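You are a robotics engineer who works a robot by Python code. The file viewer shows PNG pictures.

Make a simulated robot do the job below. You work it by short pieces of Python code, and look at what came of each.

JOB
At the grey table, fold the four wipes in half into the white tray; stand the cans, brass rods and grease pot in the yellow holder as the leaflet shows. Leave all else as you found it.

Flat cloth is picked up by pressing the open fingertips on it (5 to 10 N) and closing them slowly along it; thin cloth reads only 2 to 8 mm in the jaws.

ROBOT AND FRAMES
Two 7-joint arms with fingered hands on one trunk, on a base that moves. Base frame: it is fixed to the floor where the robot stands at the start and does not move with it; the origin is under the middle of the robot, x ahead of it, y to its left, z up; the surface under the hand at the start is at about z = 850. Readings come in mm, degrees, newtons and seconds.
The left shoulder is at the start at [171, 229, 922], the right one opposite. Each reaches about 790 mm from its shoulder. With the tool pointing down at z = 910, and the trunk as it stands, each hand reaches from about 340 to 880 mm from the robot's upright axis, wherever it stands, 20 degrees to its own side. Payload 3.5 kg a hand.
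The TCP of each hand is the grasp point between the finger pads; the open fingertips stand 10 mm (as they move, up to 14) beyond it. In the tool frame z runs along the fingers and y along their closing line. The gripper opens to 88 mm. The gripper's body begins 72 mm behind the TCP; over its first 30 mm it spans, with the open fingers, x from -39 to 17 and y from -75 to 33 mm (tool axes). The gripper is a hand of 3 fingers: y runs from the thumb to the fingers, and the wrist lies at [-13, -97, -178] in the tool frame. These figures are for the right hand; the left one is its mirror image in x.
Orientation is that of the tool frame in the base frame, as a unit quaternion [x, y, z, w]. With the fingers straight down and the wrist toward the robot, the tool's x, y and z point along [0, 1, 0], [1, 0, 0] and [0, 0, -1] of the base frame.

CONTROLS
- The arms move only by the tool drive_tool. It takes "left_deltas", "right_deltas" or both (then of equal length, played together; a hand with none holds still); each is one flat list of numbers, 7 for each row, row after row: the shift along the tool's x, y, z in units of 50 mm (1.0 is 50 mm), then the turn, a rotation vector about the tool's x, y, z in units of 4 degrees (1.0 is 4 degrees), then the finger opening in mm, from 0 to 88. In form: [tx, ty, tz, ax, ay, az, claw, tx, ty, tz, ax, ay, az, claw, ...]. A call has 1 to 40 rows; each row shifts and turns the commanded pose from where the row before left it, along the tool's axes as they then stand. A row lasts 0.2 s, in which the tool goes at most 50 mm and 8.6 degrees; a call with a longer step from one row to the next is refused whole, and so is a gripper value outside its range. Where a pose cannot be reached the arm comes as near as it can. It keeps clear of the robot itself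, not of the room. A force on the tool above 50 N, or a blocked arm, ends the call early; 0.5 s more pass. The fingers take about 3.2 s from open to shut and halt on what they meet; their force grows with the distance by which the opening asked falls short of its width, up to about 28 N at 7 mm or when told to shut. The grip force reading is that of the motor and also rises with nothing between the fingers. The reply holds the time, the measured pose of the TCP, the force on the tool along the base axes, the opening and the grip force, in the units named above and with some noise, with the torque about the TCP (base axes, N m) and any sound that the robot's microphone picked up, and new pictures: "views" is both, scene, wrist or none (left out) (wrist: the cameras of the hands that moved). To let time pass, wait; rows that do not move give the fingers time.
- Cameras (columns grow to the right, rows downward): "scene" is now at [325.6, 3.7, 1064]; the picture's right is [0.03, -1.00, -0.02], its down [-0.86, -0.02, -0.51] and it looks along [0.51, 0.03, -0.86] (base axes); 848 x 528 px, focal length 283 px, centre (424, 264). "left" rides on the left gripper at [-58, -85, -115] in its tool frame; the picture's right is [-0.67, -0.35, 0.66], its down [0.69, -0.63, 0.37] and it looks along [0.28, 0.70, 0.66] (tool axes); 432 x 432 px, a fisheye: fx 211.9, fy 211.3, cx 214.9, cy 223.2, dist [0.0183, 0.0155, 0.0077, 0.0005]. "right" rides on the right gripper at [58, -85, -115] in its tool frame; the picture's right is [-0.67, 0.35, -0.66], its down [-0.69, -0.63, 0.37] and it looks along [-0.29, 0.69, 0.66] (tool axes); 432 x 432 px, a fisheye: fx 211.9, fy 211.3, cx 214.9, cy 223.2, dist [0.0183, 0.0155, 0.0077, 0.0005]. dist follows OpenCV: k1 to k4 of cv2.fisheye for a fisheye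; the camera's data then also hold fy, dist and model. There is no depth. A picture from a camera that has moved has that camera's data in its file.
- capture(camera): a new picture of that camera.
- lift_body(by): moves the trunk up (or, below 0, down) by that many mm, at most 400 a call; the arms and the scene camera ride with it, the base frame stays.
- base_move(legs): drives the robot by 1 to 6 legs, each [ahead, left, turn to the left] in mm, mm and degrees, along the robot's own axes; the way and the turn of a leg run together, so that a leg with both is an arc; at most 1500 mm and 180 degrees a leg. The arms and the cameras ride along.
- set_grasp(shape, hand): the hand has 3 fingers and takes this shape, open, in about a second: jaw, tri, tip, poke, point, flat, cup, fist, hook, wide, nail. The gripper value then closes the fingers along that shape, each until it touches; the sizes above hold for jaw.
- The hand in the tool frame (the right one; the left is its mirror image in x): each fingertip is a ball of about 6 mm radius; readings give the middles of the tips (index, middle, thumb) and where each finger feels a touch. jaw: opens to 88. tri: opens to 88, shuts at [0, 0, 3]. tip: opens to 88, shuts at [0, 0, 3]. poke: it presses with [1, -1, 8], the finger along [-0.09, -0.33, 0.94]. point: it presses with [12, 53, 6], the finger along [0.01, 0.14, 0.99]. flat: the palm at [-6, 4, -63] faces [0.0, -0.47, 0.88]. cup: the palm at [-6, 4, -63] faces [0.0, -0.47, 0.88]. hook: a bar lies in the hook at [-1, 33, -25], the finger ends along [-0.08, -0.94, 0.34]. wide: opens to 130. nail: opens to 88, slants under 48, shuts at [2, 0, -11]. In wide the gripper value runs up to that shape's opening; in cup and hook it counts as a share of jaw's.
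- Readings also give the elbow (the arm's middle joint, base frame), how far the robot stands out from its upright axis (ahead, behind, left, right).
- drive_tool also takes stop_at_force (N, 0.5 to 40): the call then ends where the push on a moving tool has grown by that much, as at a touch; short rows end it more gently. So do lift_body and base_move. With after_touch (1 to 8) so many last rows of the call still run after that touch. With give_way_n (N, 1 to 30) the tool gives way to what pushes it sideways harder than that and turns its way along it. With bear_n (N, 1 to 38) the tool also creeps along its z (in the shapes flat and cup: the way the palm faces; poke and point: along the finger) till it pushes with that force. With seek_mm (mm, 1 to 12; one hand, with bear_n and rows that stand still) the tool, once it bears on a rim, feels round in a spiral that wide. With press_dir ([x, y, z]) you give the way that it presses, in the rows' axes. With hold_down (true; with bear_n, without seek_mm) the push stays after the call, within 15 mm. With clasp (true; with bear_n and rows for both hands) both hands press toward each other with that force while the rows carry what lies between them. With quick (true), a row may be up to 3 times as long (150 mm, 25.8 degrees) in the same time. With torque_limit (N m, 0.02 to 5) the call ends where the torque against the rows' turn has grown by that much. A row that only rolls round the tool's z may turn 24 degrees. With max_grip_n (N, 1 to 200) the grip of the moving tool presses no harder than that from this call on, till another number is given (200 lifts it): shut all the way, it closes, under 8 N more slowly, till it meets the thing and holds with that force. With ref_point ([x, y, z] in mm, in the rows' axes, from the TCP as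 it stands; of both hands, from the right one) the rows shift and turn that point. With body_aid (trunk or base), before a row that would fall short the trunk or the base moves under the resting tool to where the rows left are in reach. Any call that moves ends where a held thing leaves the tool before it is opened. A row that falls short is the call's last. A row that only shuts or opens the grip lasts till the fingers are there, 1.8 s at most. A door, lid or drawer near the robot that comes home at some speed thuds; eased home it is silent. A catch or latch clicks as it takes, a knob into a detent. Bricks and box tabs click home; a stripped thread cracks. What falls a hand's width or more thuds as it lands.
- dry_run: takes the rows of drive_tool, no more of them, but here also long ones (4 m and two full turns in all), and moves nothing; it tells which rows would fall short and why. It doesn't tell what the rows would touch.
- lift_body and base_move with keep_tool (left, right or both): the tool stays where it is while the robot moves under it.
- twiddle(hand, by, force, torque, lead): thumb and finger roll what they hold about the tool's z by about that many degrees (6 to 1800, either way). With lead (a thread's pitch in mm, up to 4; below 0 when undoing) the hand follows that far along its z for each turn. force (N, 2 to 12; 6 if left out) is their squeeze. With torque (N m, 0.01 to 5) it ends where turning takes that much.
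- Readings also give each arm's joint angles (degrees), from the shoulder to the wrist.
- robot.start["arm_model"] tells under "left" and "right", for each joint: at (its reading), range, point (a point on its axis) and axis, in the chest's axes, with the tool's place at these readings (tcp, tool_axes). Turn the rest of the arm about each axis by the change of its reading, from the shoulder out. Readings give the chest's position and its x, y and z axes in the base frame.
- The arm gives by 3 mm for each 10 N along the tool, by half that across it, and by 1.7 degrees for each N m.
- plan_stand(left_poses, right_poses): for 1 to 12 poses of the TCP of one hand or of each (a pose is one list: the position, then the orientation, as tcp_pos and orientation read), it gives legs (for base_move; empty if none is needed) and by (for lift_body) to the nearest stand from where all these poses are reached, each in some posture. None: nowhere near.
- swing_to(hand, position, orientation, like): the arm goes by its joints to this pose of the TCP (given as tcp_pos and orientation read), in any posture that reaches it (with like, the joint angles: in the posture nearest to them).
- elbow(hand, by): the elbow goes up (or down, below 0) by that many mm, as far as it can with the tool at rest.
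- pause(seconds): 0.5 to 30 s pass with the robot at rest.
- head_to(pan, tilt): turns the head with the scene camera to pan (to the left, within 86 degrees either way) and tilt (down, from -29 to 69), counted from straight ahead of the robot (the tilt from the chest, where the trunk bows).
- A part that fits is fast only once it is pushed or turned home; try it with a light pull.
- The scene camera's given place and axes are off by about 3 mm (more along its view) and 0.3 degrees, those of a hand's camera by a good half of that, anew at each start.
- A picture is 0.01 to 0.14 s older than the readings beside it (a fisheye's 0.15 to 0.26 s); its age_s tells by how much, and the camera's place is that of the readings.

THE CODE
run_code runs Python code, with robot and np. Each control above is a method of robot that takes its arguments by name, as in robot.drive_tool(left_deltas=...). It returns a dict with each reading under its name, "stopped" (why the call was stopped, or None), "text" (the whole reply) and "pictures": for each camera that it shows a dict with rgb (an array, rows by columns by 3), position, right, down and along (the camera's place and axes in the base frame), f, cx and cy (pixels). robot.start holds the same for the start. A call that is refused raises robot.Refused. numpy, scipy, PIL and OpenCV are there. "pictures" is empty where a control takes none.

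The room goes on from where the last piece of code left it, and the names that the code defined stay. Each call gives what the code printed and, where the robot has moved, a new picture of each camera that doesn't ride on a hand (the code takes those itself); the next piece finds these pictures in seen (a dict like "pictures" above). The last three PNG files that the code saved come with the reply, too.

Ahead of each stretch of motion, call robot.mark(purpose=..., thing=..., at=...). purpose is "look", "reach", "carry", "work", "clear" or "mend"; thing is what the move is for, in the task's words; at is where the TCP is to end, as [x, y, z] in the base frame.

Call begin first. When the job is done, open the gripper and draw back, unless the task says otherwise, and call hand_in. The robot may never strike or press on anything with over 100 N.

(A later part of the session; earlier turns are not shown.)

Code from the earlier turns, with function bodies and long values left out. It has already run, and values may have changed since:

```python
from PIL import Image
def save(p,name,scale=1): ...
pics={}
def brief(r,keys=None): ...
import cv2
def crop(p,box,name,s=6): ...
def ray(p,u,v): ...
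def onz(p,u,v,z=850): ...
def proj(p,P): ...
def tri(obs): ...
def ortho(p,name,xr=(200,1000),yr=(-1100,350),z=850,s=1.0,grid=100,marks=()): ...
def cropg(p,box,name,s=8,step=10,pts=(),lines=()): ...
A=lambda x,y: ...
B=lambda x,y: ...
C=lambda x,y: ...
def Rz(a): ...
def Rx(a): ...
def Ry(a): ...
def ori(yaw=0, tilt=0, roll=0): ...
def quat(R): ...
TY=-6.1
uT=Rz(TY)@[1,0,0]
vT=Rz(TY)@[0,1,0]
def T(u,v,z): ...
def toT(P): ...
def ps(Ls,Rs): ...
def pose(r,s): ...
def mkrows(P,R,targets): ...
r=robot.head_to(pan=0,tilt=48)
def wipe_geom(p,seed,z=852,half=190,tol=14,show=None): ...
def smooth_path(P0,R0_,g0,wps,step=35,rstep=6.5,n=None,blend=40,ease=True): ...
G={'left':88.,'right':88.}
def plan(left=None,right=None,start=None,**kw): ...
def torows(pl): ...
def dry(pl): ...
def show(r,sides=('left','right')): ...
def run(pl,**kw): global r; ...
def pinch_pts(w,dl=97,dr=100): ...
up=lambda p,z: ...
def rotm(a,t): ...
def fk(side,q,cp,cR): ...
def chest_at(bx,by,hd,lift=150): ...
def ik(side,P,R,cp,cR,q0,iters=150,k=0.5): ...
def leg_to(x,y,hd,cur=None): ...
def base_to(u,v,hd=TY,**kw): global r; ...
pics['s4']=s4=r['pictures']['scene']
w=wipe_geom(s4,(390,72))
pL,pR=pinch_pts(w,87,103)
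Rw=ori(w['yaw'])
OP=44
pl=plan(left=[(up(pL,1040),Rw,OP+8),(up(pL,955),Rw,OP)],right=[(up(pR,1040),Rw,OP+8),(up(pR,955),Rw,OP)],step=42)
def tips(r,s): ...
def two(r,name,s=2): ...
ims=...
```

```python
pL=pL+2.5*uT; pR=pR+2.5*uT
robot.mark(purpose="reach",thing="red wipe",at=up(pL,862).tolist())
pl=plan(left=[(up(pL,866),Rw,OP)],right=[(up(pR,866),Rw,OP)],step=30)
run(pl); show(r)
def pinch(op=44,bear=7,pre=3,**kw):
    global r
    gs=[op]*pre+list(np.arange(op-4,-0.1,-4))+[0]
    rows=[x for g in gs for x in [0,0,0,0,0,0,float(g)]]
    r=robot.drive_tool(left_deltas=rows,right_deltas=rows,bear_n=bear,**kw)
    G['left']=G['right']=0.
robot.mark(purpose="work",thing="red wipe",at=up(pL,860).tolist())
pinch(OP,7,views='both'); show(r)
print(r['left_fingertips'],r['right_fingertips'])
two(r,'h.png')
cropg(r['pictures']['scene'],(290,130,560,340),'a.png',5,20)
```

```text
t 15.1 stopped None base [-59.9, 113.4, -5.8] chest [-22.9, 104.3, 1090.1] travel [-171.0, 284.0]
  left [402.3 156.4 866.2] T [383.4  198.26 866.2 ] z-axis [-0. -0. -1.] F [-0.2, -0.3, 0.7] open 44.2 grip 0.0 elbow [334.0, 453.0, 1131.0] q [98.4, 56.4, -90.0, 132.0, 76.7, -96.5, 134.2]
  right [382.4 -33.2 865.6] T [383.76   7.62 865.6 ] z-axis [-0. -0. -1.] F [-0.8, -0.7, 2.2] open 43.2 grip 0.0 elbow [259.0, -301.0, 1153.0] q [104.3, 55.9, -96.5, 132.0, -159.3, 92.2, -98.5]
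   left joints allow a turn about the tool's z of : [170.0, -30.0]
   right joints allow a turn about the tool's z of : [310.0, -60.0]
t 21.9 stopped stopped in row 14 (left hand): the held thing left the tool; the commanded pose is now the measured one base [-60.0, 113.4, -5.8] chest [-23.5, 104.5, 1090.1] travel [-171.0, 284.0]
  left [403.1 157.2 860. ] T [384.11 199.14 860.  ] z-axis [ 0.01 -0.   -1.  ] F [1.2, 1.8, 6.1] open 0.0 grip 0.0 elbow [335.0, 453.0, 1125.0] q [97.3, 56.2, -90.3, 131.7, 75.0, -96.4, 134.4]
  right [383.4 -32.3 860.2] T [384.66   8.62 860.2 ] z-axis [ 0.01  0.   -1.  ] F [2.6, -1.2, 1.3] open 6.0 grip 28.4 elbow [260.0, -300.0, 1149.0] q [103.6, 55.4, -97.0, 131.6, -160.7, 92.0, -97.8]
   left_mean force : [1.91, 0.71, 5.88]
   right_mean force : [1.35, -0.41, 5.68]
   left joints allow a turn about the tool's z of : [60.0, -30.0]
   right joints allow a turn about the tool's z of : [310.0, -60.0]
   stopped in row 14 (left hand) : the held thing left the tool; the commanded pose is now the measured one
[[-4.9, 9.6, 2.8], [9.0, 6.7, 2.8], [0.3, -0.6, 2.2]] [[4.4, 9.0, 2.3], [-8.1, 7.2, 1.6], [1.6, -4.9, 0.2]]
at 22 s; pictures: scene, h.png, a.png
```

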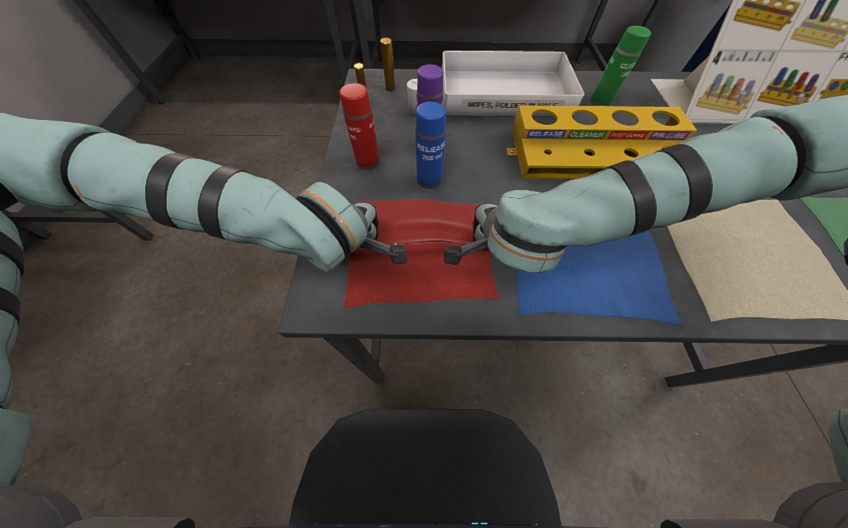

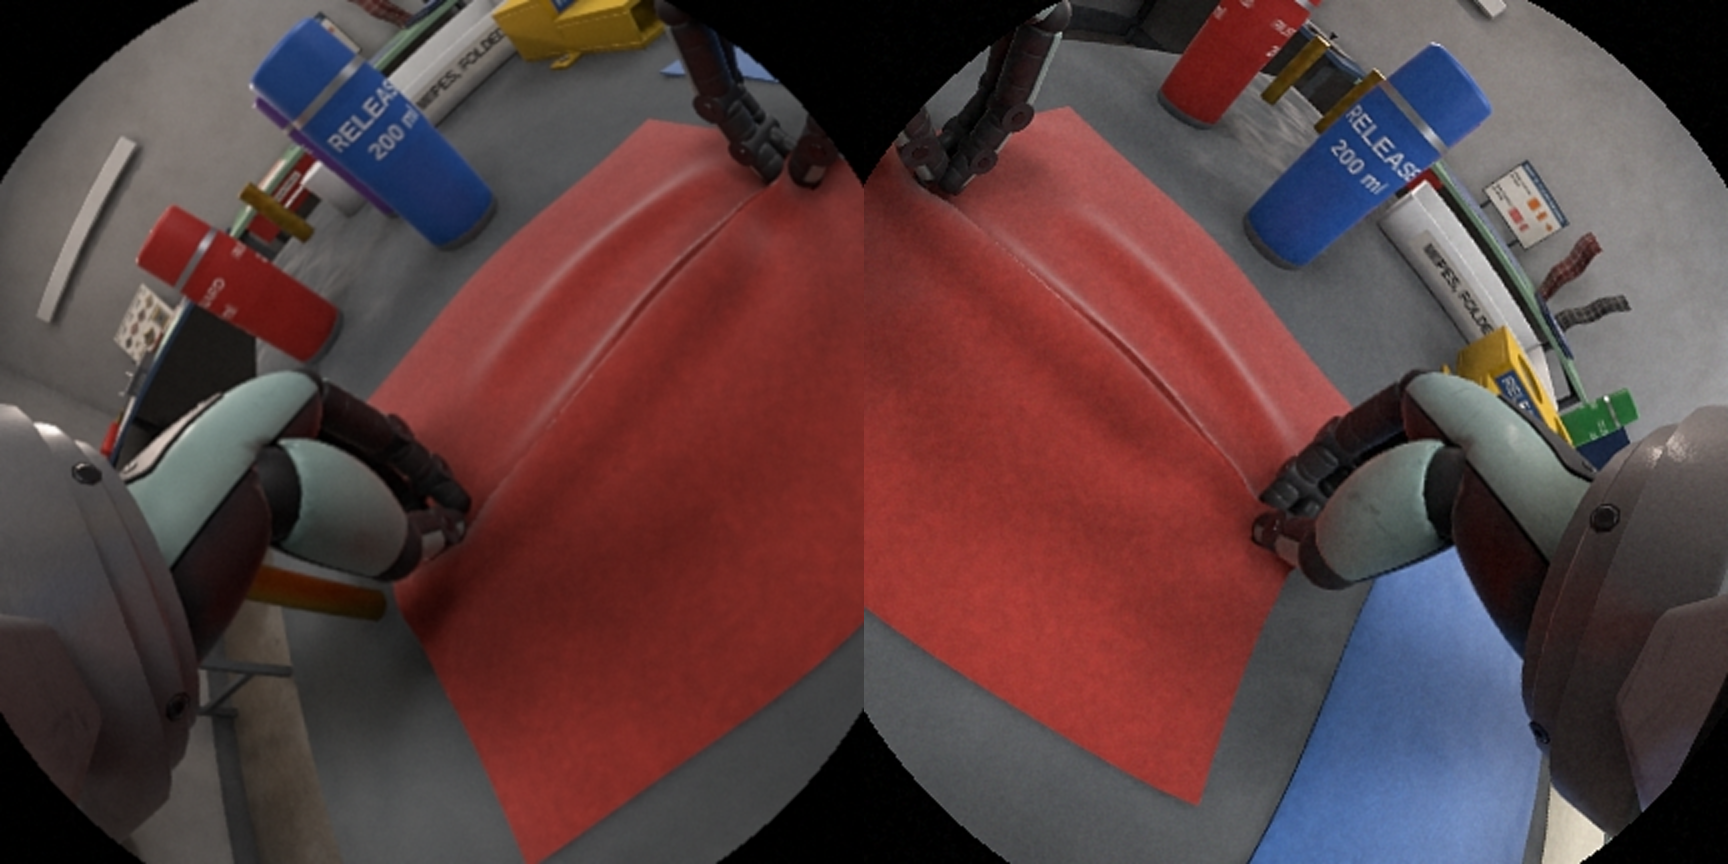

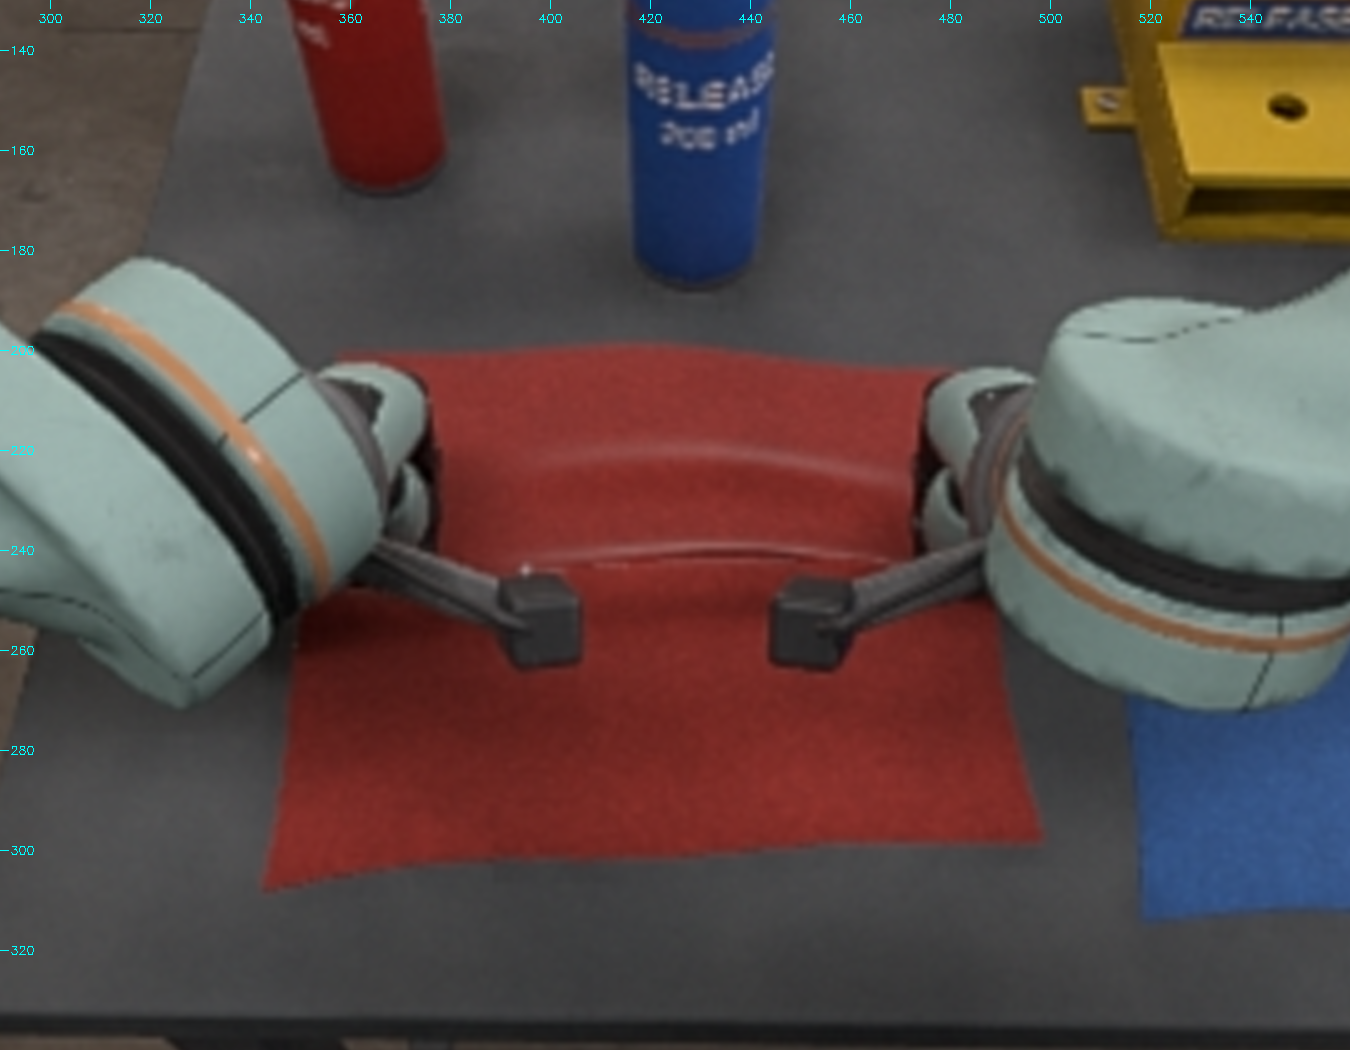

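```python
print(r['text'])
for c in r['pictures']: pics[c+'6']=r['pictures'][c]
a=cropg(pics['left6'],(150,170,310,330),None,5,20)
b=cropg(pics['right6'],(0,20,160,180),None,5,20)
Image.fromarray(np.clip(np.hstack([a,b]).astype(float)**0.8*3.4,0,255).astype(np.uint8)).save('a.png')
a=cropg(pics['right6'],(120,170,280,330),None,5,20)
b=cropg(pics['left6'],(272,20,432,180),None,5,20)
Image.fromarray(np.clip(np.hstack([a,b]).astype(float)**0.8*3.4,0,255).astype(np.uint8)).save('b.png')
ims=[ortho(pics[c+'6'],None,xr=(220,600),yr=(-100,280),z=852,s=2,grid=50,marks=[tuple(x) for x in w['cor']]+[tuple(pL[:2]),tuple(pR[:2]),(408,209.5,6)]) for c in('left','right')]
Image.fromarray(np.hstack(ims)).save('c.png')
```

```text
clock: 21.9
left_tcp_pos: [403.1, 157.2, 860.0]
left_orientation: [0.744, 0.668, 0.001, 0.003]
left_contact_force: [1.2, 1.8, 6.1]
left_mean force: [1.91, 0.71, 5.88]
left_torque: [0.06, -0.07, -0.03]
left_opening: 0.0
left_finger_force: 0.0
left_shape: jaw
left_fingertips: [[-4.9, 9.6, 2.8], [9.0, 6.7, 2.8], [0.3, -0.6, 2.2]]
left_joint angles: [97.3, 56.2, -90.3, 131.7, 75.0, -96.4, 134.4]
left_elbow: [335.0, 453.0, 1125.0]
right_tcp_pos: [383.4, -32.3, 860.2]
right_orientation: [0.742, 0.67, 0.003, 0.002]
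right_contact_force: [2.6, -1.2, 1.3]
right_mean force: [1.35, -0.41, 5.68]
right_torque: [0.11, -0.17, 0.03]
right_opening: 6.0
right_finger_force: 28.4
right_shape: jaw
right_fingertips: [[4.4, 9.0, 2.3], [-8.1, 7.2, 1.6], [1.6, -4.9, 0.2]]
right_joint angles: [103.6, 55.4, -97.0, 131.6, -160.7, 92.0, -97.8]
right_elbow: [260.0, -300.0, 1149.0]
left joints allow a turn about the tool's z of: [60.0, -30.0]
right joints allow a turn about the tool's z of: [310.0, -60.0]
trunk travel left (down, up): [-171.0, 284.0]
robot x, y, heading: [-60.0, 113.4, -5.8]
stands out: [500.0, 260.0, 450.0, 440.0]
chest position: [-23.5, 104.5, 1090.1]
chest axes: [[0.9717, -0.0995, -0.2143], [0.1018, 0.9948, -0.0001], [0.2132, -0.0217, 0.9768]]
head pan, tilt: [0.0, 47.9]
stopped in row 14 (left hand): the held thing left the tool; the commanded pose is now the measured one
at 22 s; pictures: a.png, b.png, c.png
```

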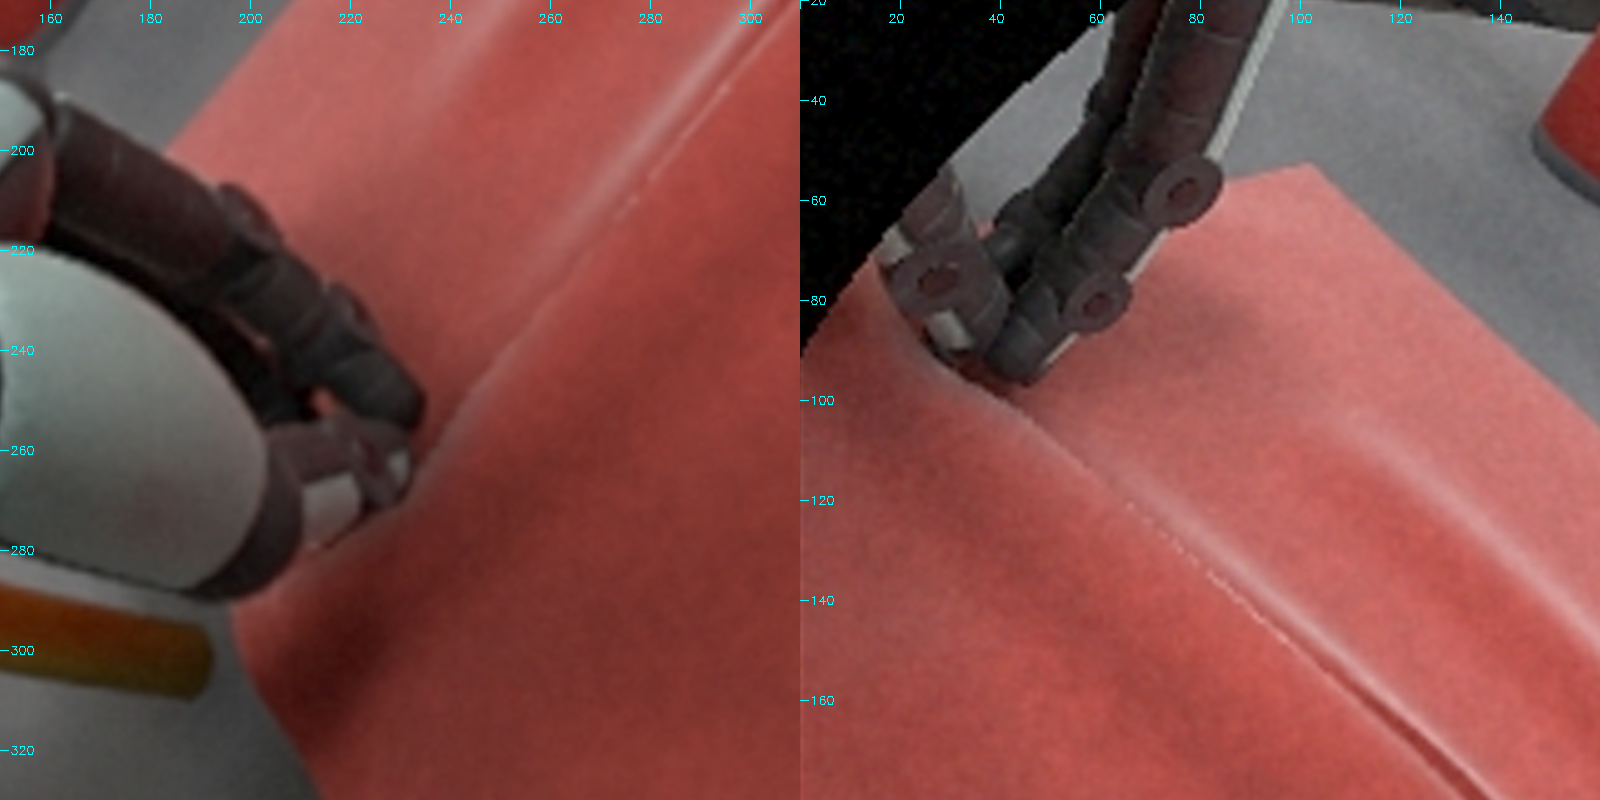

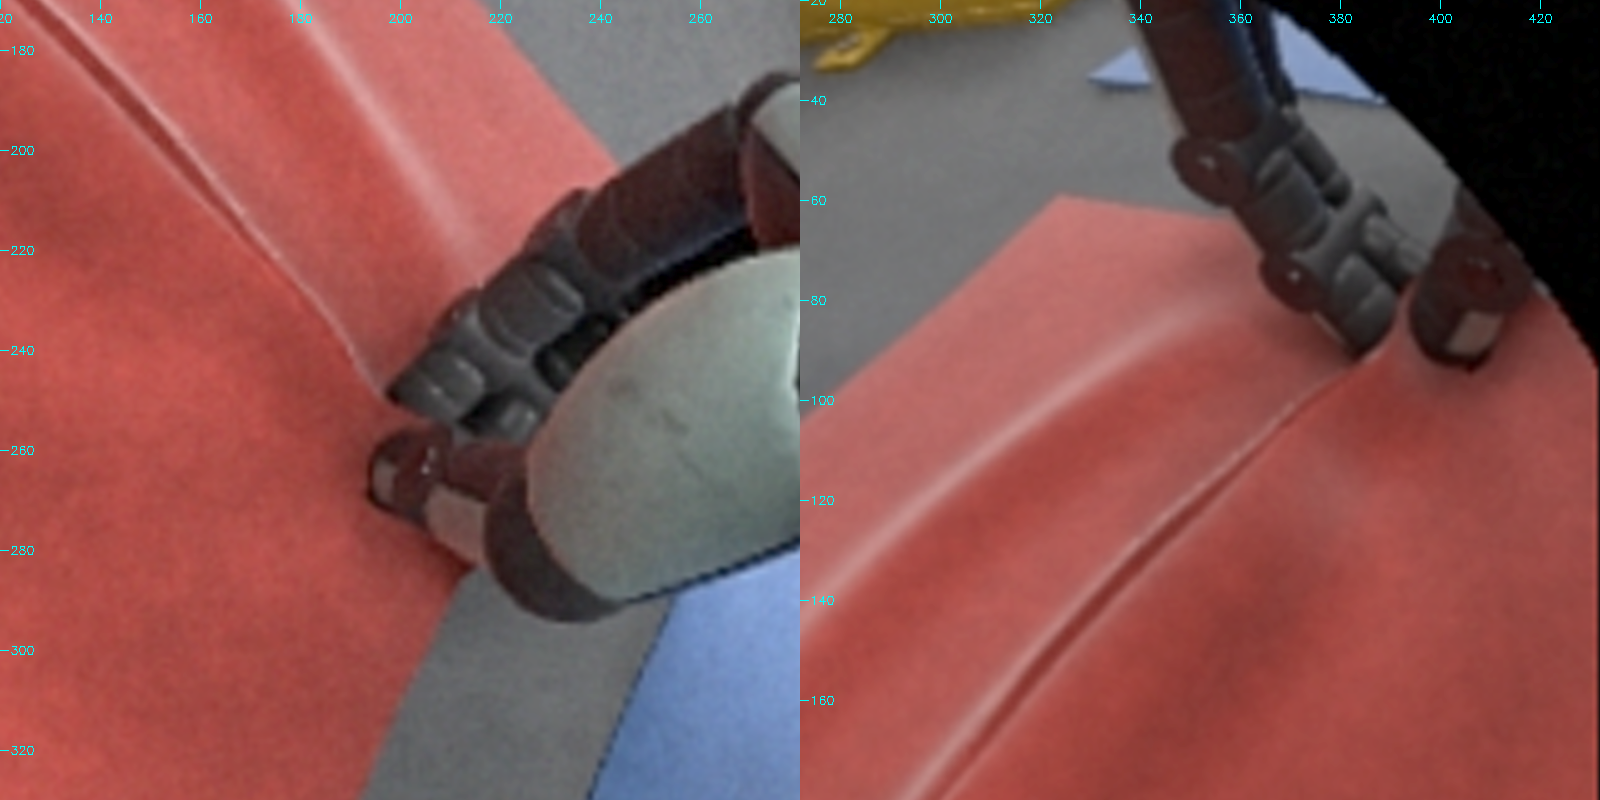

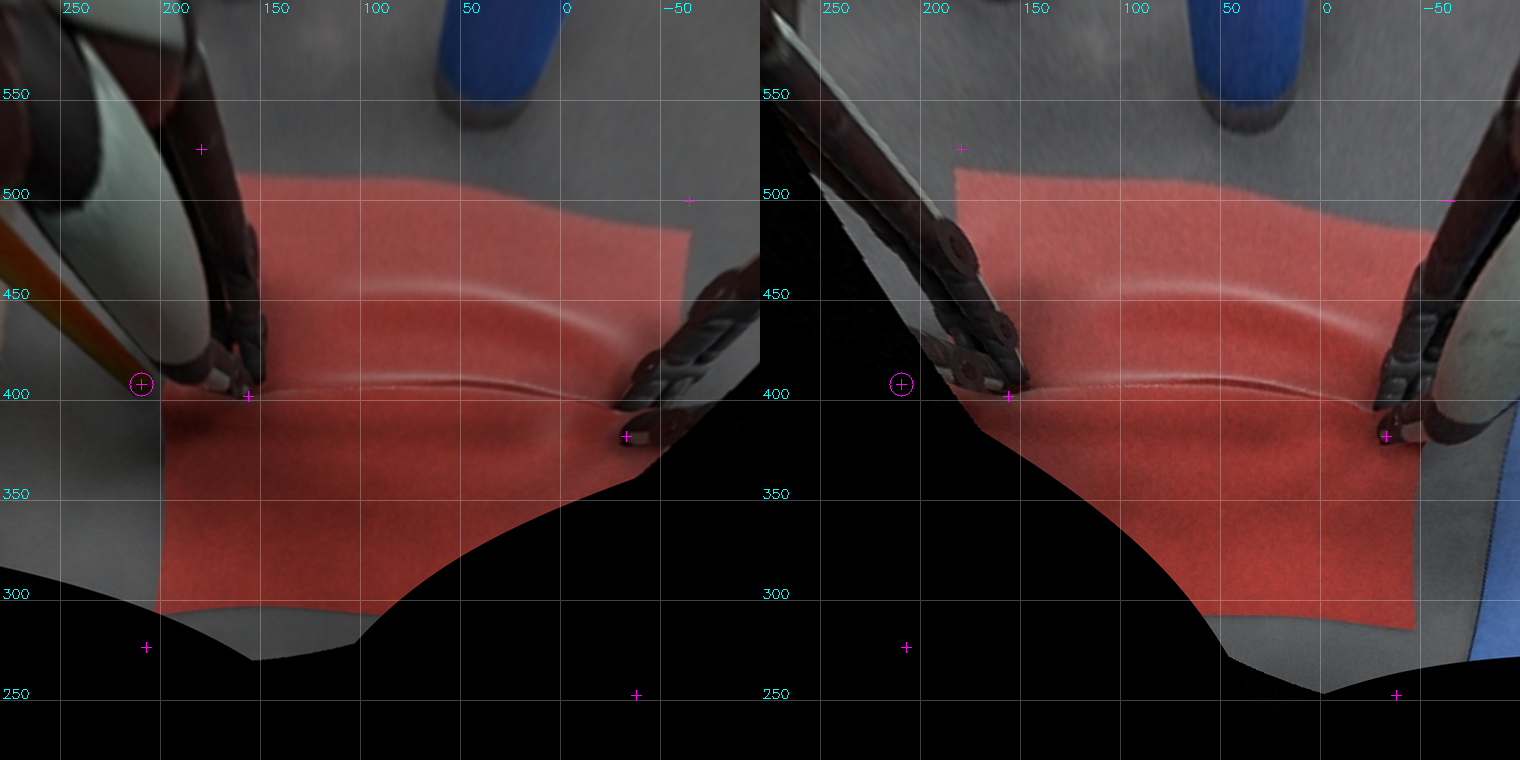

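```python
robot.mark(purpose="mend",thing="red wipe",at=up(pL,860).tolist())
pL2=pL+0.5*uT
pl={'left':[(up(pL2,870),Rw,0),(up(pL2,882),Rw,8),(up(pL2,886),Rw,44),(up(pL2,886),Rw,44),(up(pL2,876),Rw,44),(up(pL2,867),Rw,44)]}
run(pl,views='wrist'); show(r,['left'])
pics['left7']=r['pictures']['left']
print(r['left_fingertips'])
pr=robot.capture(camera='right')['pictures']['right']
a=cropg(pics['left7'],(150,170,310,330),None,5,20)
b=cropg(pr,(0,20,160,180),None,5,20)
Image.fromarray(np.clip(np.hstack([a,b]).astype(float)**0.8*3.4,0,255).astype(np.uint8)).save('a.png')
ims=[ortho(p,None,xr=(220,600),yr=(-100,280),z=852,s=2,grid=50,marks=[tuple(x) for x in w['cor']]+[tuple(pL[:2]),tuple(pR[:2]),(408,209.5,6)]) for p in(pics['left7'],pr)]
Image.fromarray(np.hstack(ims)).save('c.png')
```

```text
t 23.6 stopped None base [-59.9, 113.4, -5.8] chest [-23.3, 104.6, 1090.1] travel [-171.0, 284.0]
  left [402.7 155.2 865.2] T [383.93 197.11 865.2 ] z-axis [ 0. -0. -1.] F [-1.8, 1.4, 0.9] open 42.5 grip 0.1 elbow [335.0, 452.0, 1128.0] q [98.0, 56.1, -89.8, 131.8, 76.3, -96.8, 134.4]
   left joints allow a turn about the tool's z of : [170.0, -30.0]
[[-5.6, 26.6, 3.2], [9.6, 27.3, 2.5], [-0.6, -28.3, 2.2]]
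at 24 s; pictures: scene, a.png, c.png
```

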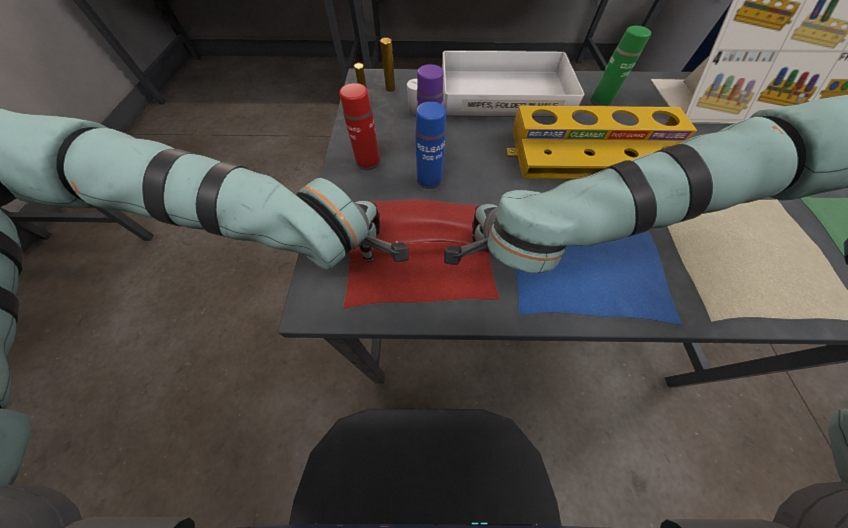

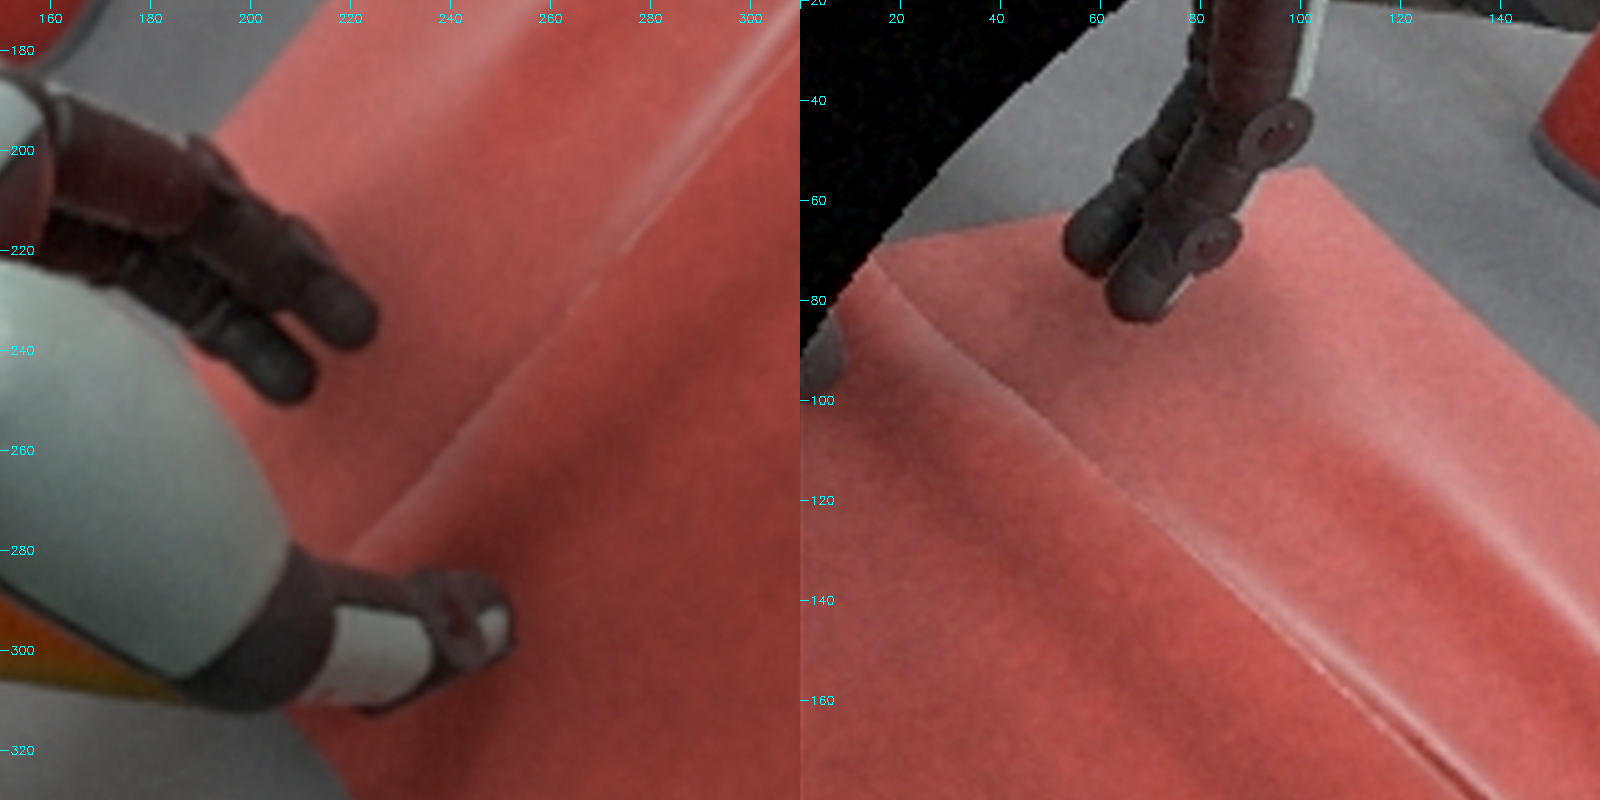

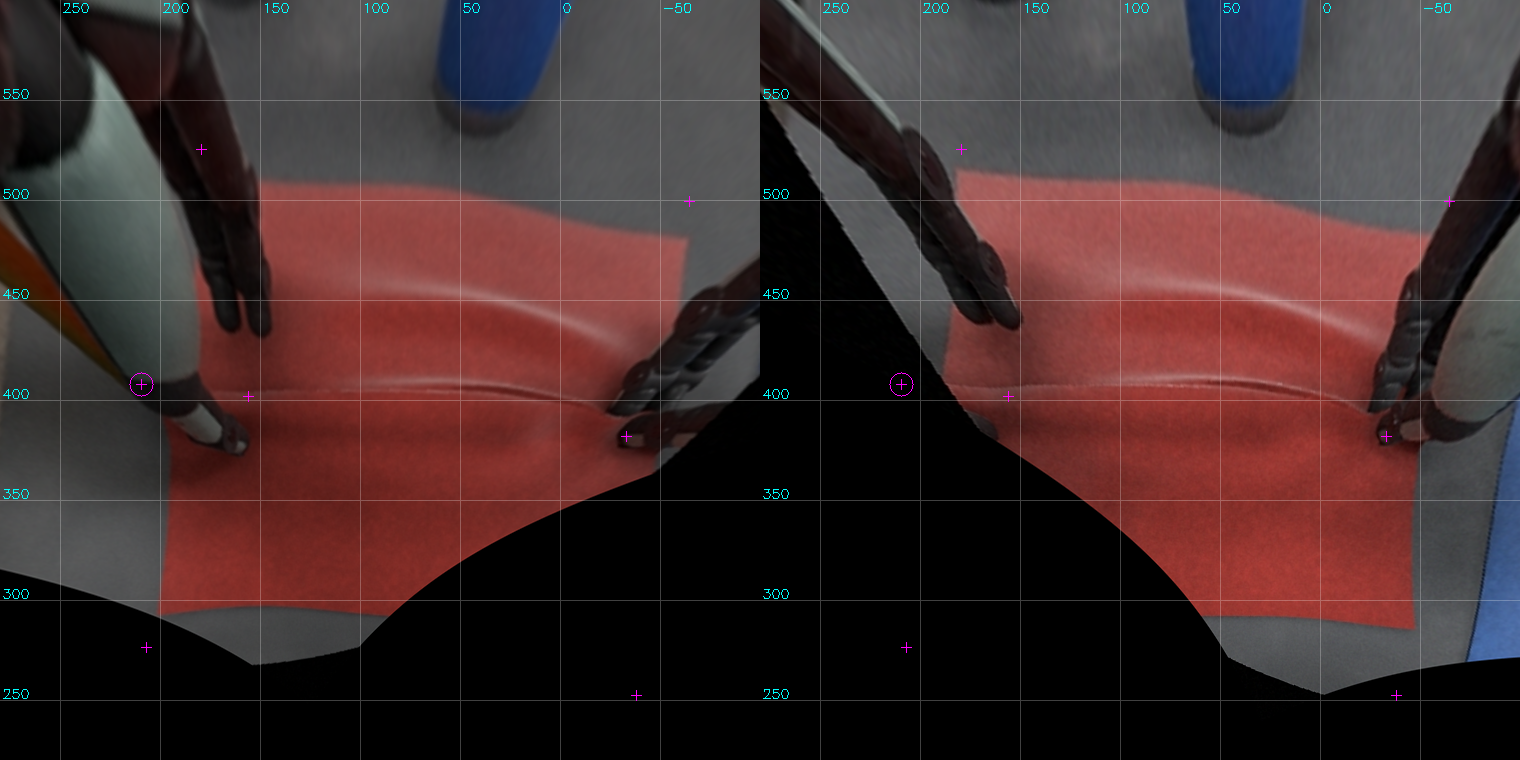

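```python
gs=[44,44]+list(np.arange(39,3,-5))+[4]
print(gs)
rows=[x for g in gs for x in [0,0,0,0,0,0,float(g)]]
r=robot.drive_tool(left_deltas=rows,bear_n=6,max_grip_n=14,views='wrist'); G['left']=4.
show(r); print(r['left_fingertips'])
pics['left8']=r['pictures']['left']
pr=robot.capture(camera='right')['pictures']['right']
a=cropg(pics['left8'],(150,170,310,330),None,5,20)
b=cropg(pr,(0,20,160,180),None,5,20)
Image.fromarray(np.clip(np.hstack([a,b]).astype(float)**0.8*3.4,0,255).astype(np.uint8)).save('a.png')
ims=[ortho(p,None,xr=(220,600),yr=(-100,280),z=852,s=2,grid=50,marks=[tuple(x) for x in w['cor']]+[tuple(pL[:2]),tuple(pR[:2]),(408,209.5,6)]) for p in(pics['left8'],pr)]
Image.fromarray(np.hstack(ims)).save('c.png')
```

```text
[44, 44, np.int64(39), np.int64(34), np.int64(29), np.int64(24), np.int64(19), np.int64(14), np.int64(9), np.int64(4), 4]
t 27.8 stopped None base [-59.9, 113.4, -5.8] chest [-23.5, 104.7, 1090.1] travel [-171.0, 284.0]
  left [403.3 155.5 858.8] T [384.49 197.48 858.8 ] z-axis [-0. -0. -1.] F [-0.1, 2.4, 5.1] open 9.4 grip 13.6 elbow [335.0, 452.0, 1123.0] q [97.0, 55.8, -90.0, 131.3, 75.2, -96.4, 134.2]
  right [383.1 -31.9 860.3] T [384.32   8.99 860.3 ] z-axis [ 0.01 -0.   -1.  ] F [0.4, 0.0, 1.9] open 3.4 grip 28.1 elbow [260.0, -300.0, 1149.0] q [103.6, 55.4, -97.0, 131.7, -160.6, 92.0, -97.8]
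   left_mean force : [-0.29, 0.91, 3.74]
   right_mean force : [0.28, 0.57, 1.95]
   left joints allow a turn about the tool's z of : [60.0, -30.0]
[[-4.9, 6.5, 2.7], [8.9, 6.8, 0.3], [-0.9, -0.2, -1.7]]
at 28 s; pictures: scene, a.png, c.png
```

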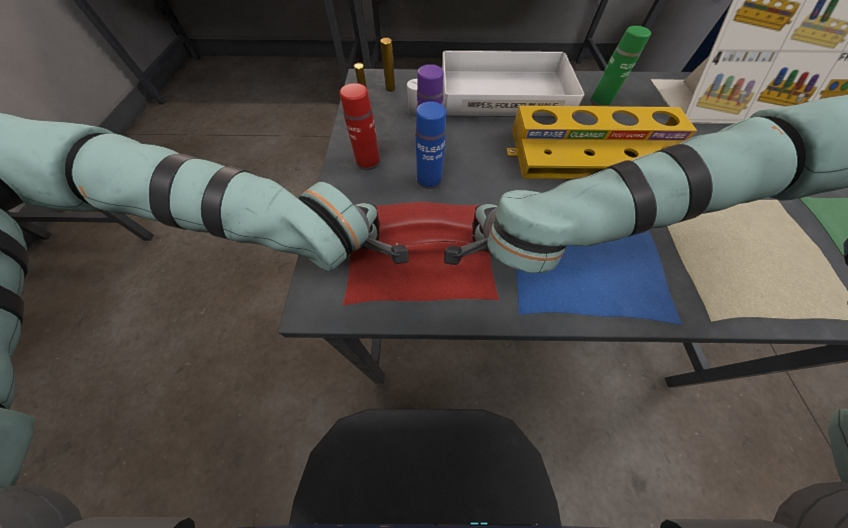

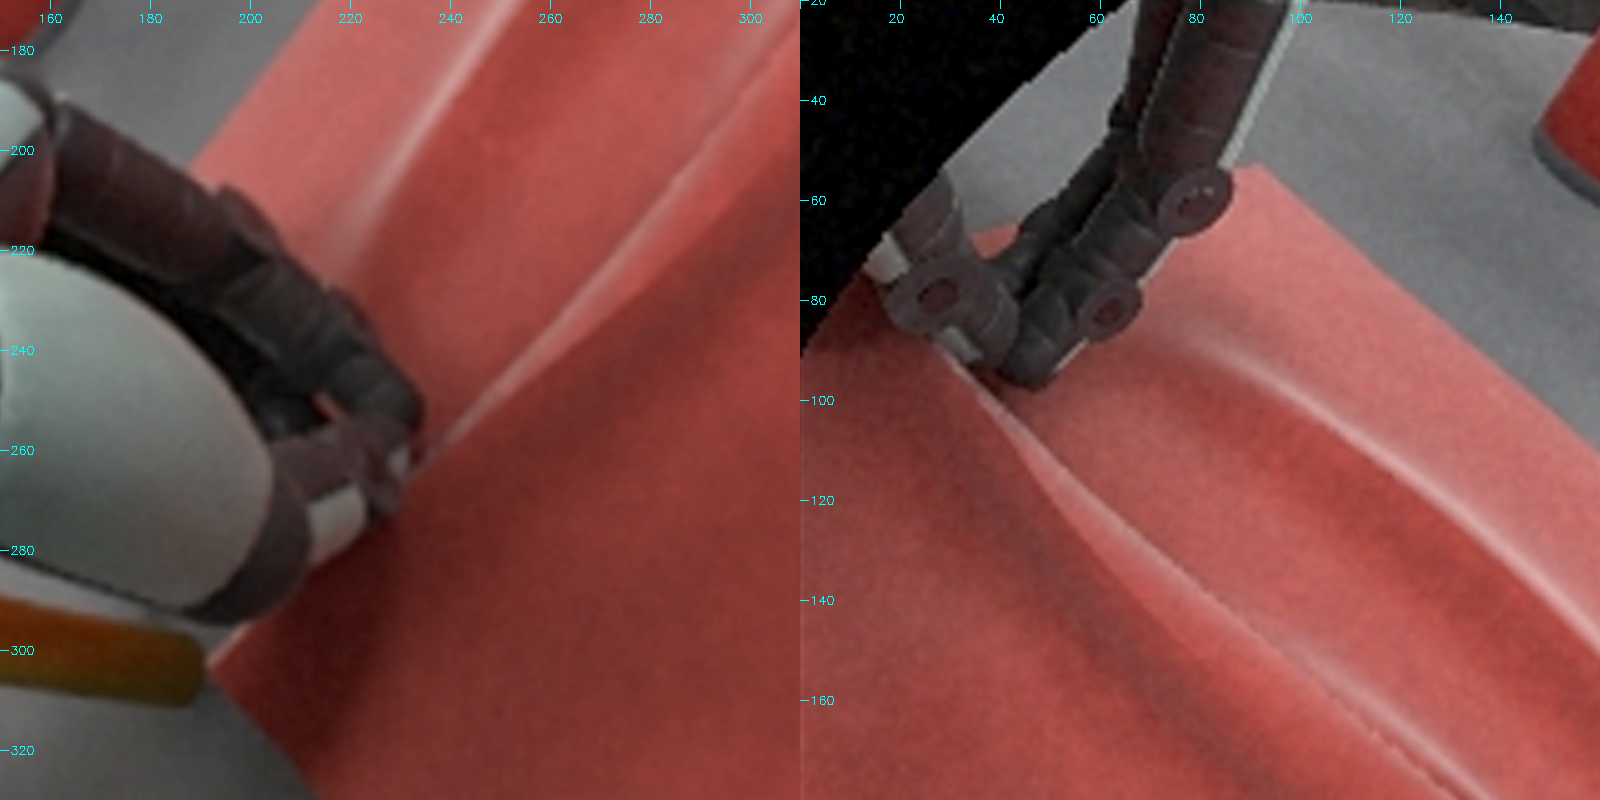

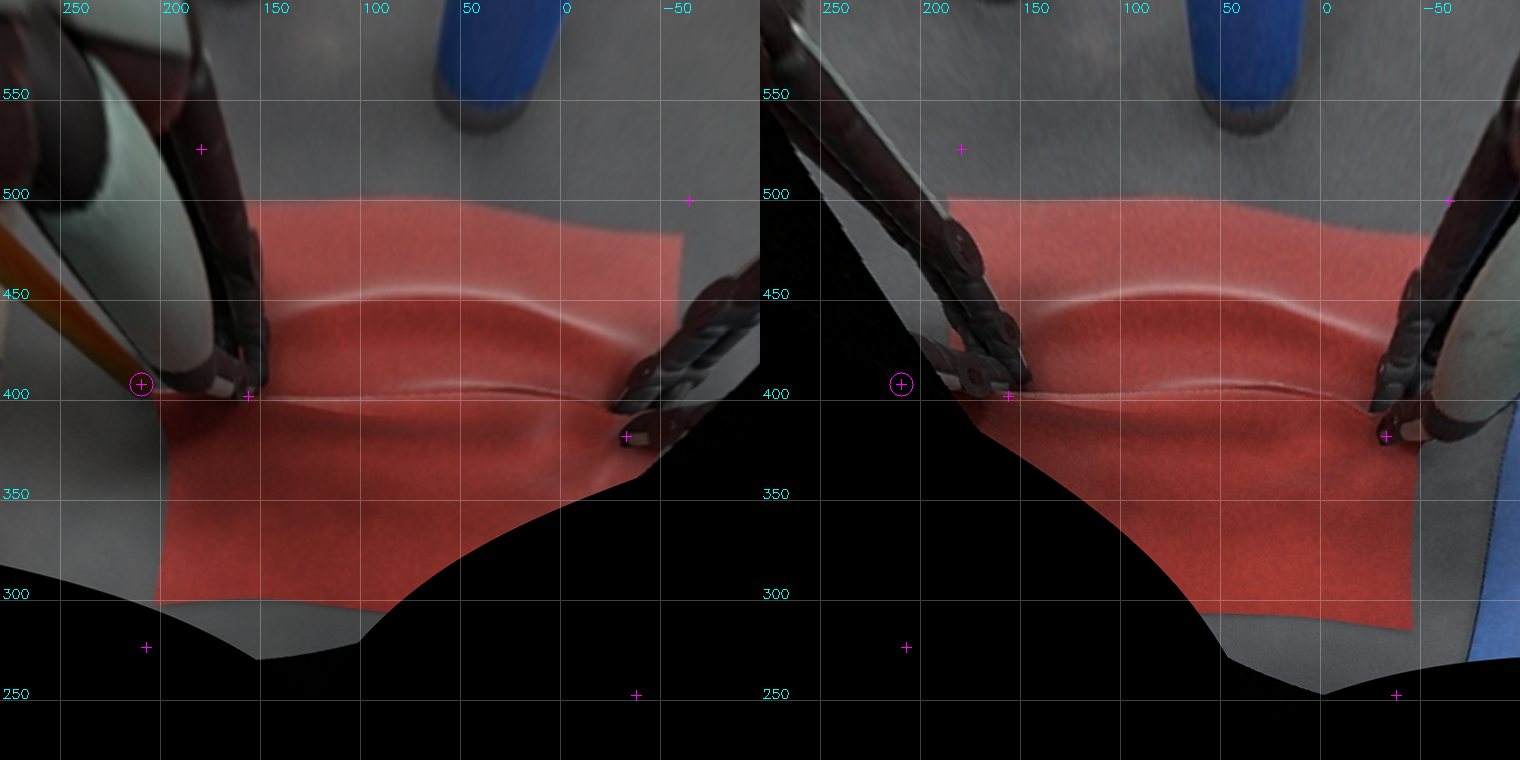

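```python
robot.mark(purpose="work",thing="red wipe",at=up(pL,890).tolist())
PL,_=pose(r,'left'); PR,_=pose(r,'right')
pl={'left':[(up(PL,z)-vT*d,Rw,4) for z,d in((863,0),(870,1),(879,2),(888,4))],'right':[(up(PR,z)-vT*d,Rw,0) for z,d in((863,0),(870,1),(879,2),(888,4))]}
run(pl,views='both'); show(r); print(r['left_fingertips'],r['right_fingertips'])
two(r,'h.png')
```

```text
t 28.4 stopped stopped in row 1 (left hand): the held thing left the tool; the commanded pose is now the measured one base [-60.0, 113.4, -5.8] chest [-22.8, 104.2, 1089.9] travel [-171.0, 284.0]
  left [403.1 155.3 859.7] T [384.31 197.26 859.7 ] z-axis [-0.  0. -1.] F [-1.7, 0.7, -0.8] open 6.2 grip 0.1 elbow [336.0, 451.0, 1125.0] q [97.5, 55.6, -90.1, 131.3, 75.9, -97.0, 134.4]
  right [383.9 -33.  861.1] T [385.23   7.98 861.1 ] z-axis [ 0. -0. -1.] F [0.0, -0.5, -0.2] open 3.4 grip 28.2 elbow [260.0, -300.0, 1150.0] q [103.8, 55.6, -96.9, 131.7, -160.2, 91.9, -98.1]
   left joints allow a turn about the tool's z of : [170.0, -30.0]
   right joints allow a turn about the tool's z of : [310.0, -60.0]
   stopped in row 1 (left hand) : the held thing left the tool; the commanded pose is now the measured one
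[[-4.9, 6.5, 2.7], [8.6, 6.1, 1.4], [-0.3, 1.0, -0.4]] [[4.9, 6.3, 3.1], [-8.9, 6.1, 3.4], [-0.2, -2.9, 0.0]]
at 28 s; pictures: scene, h.png
```

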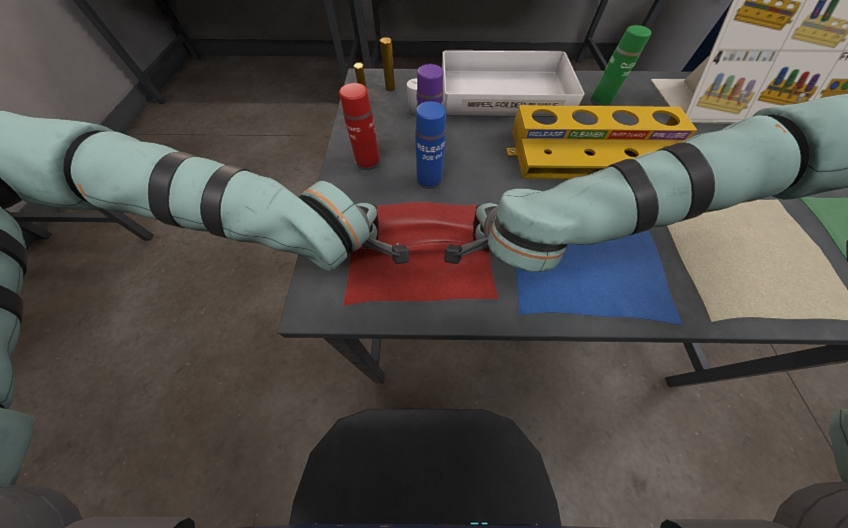

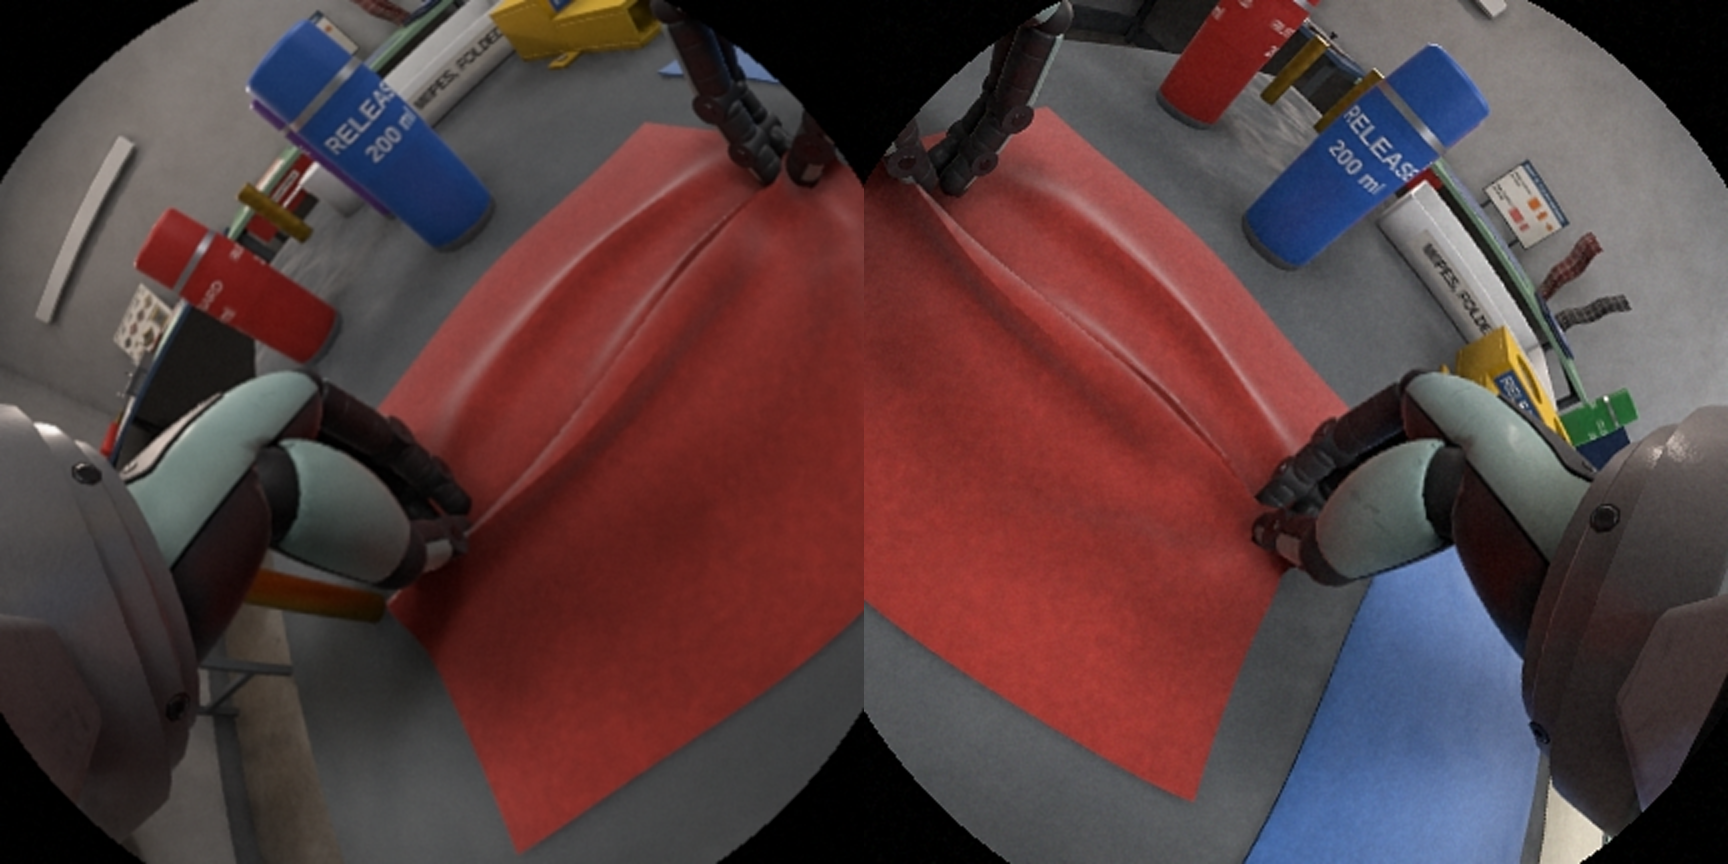

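```python
def side_view(p,v0,name=None,ur=(240,540),zr=(830,930),s=5,marks=()):
    U=ur[0]+np.arange((ur[1]-ur[0])*s)/s; Z=zr[1]-np.arange((zr[1]-zr[0])*s)/s
    P=U[None,:,None]*uT+v0*vT+Z[:,None,None]*np.array([0,0,1.])
    uv=proj(p,P).astype(np.float32)
    im=np.ascontiguousarray(cv2.remap(p['rgb'],uv[...,0],uv[...,1],cv2.INTER_CUBIC))
    im=np.clip(im.astype(float)**0.8*3.4,0,255).astype(np.uint8)
    for u in range(int(np.ceil(ur[0]/20)*20),ur[1],20):
        cv2.line(im,((u-ur[0])*s,0),((u-ur[0])*s,10),(0,255,255),1); cv2.putText(im,str(u),((u-ur[0])*s-12,24),0,0.45,(0,255,255),1)
    for z in range(int(np.ceil(zr[0]/10)*10),zr[1],10):
        cv2.line(im,(0,(zr[1]-z)*s),(10 if z!=850 else im.shape[1],(zr[1]-z)*s),(0,255,255),1); cv2.putText(im,str(z),(12,(zr[1]-z)*s+4),0,0.45,(0,255,255),1)
    for m in marks:
        t=toT(m); cv2.circle(im,(int((t[0]-ur[0])*s),int((zr[1]-t[2])*s)),6*s,(255,0,255),1)
    if name: Image.fromarray(im).save(name)
    return im
pl_=r['pictures']['left']; pr_=r['pictures']['right']
a=side_view(pl_,234,marks=tips(r,'left')); b=side_view(pr_,234,marks=tips(r,'left')); c=side_view(pics['left7'],234)
Image.fromarray(np.vstack([a,b,c])).save('a.png')
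print([toT(np.r_[x,0]) for x in w['cor']])
```

```text
[array([503.45, 234.33,   0.  ]), array([503.53, -11.06,   0.  ]), array([255.11, -10.95,   0.  ]), array([252.94, 235.21,   0.  ])]
at 28 s; pictures: a.png
```

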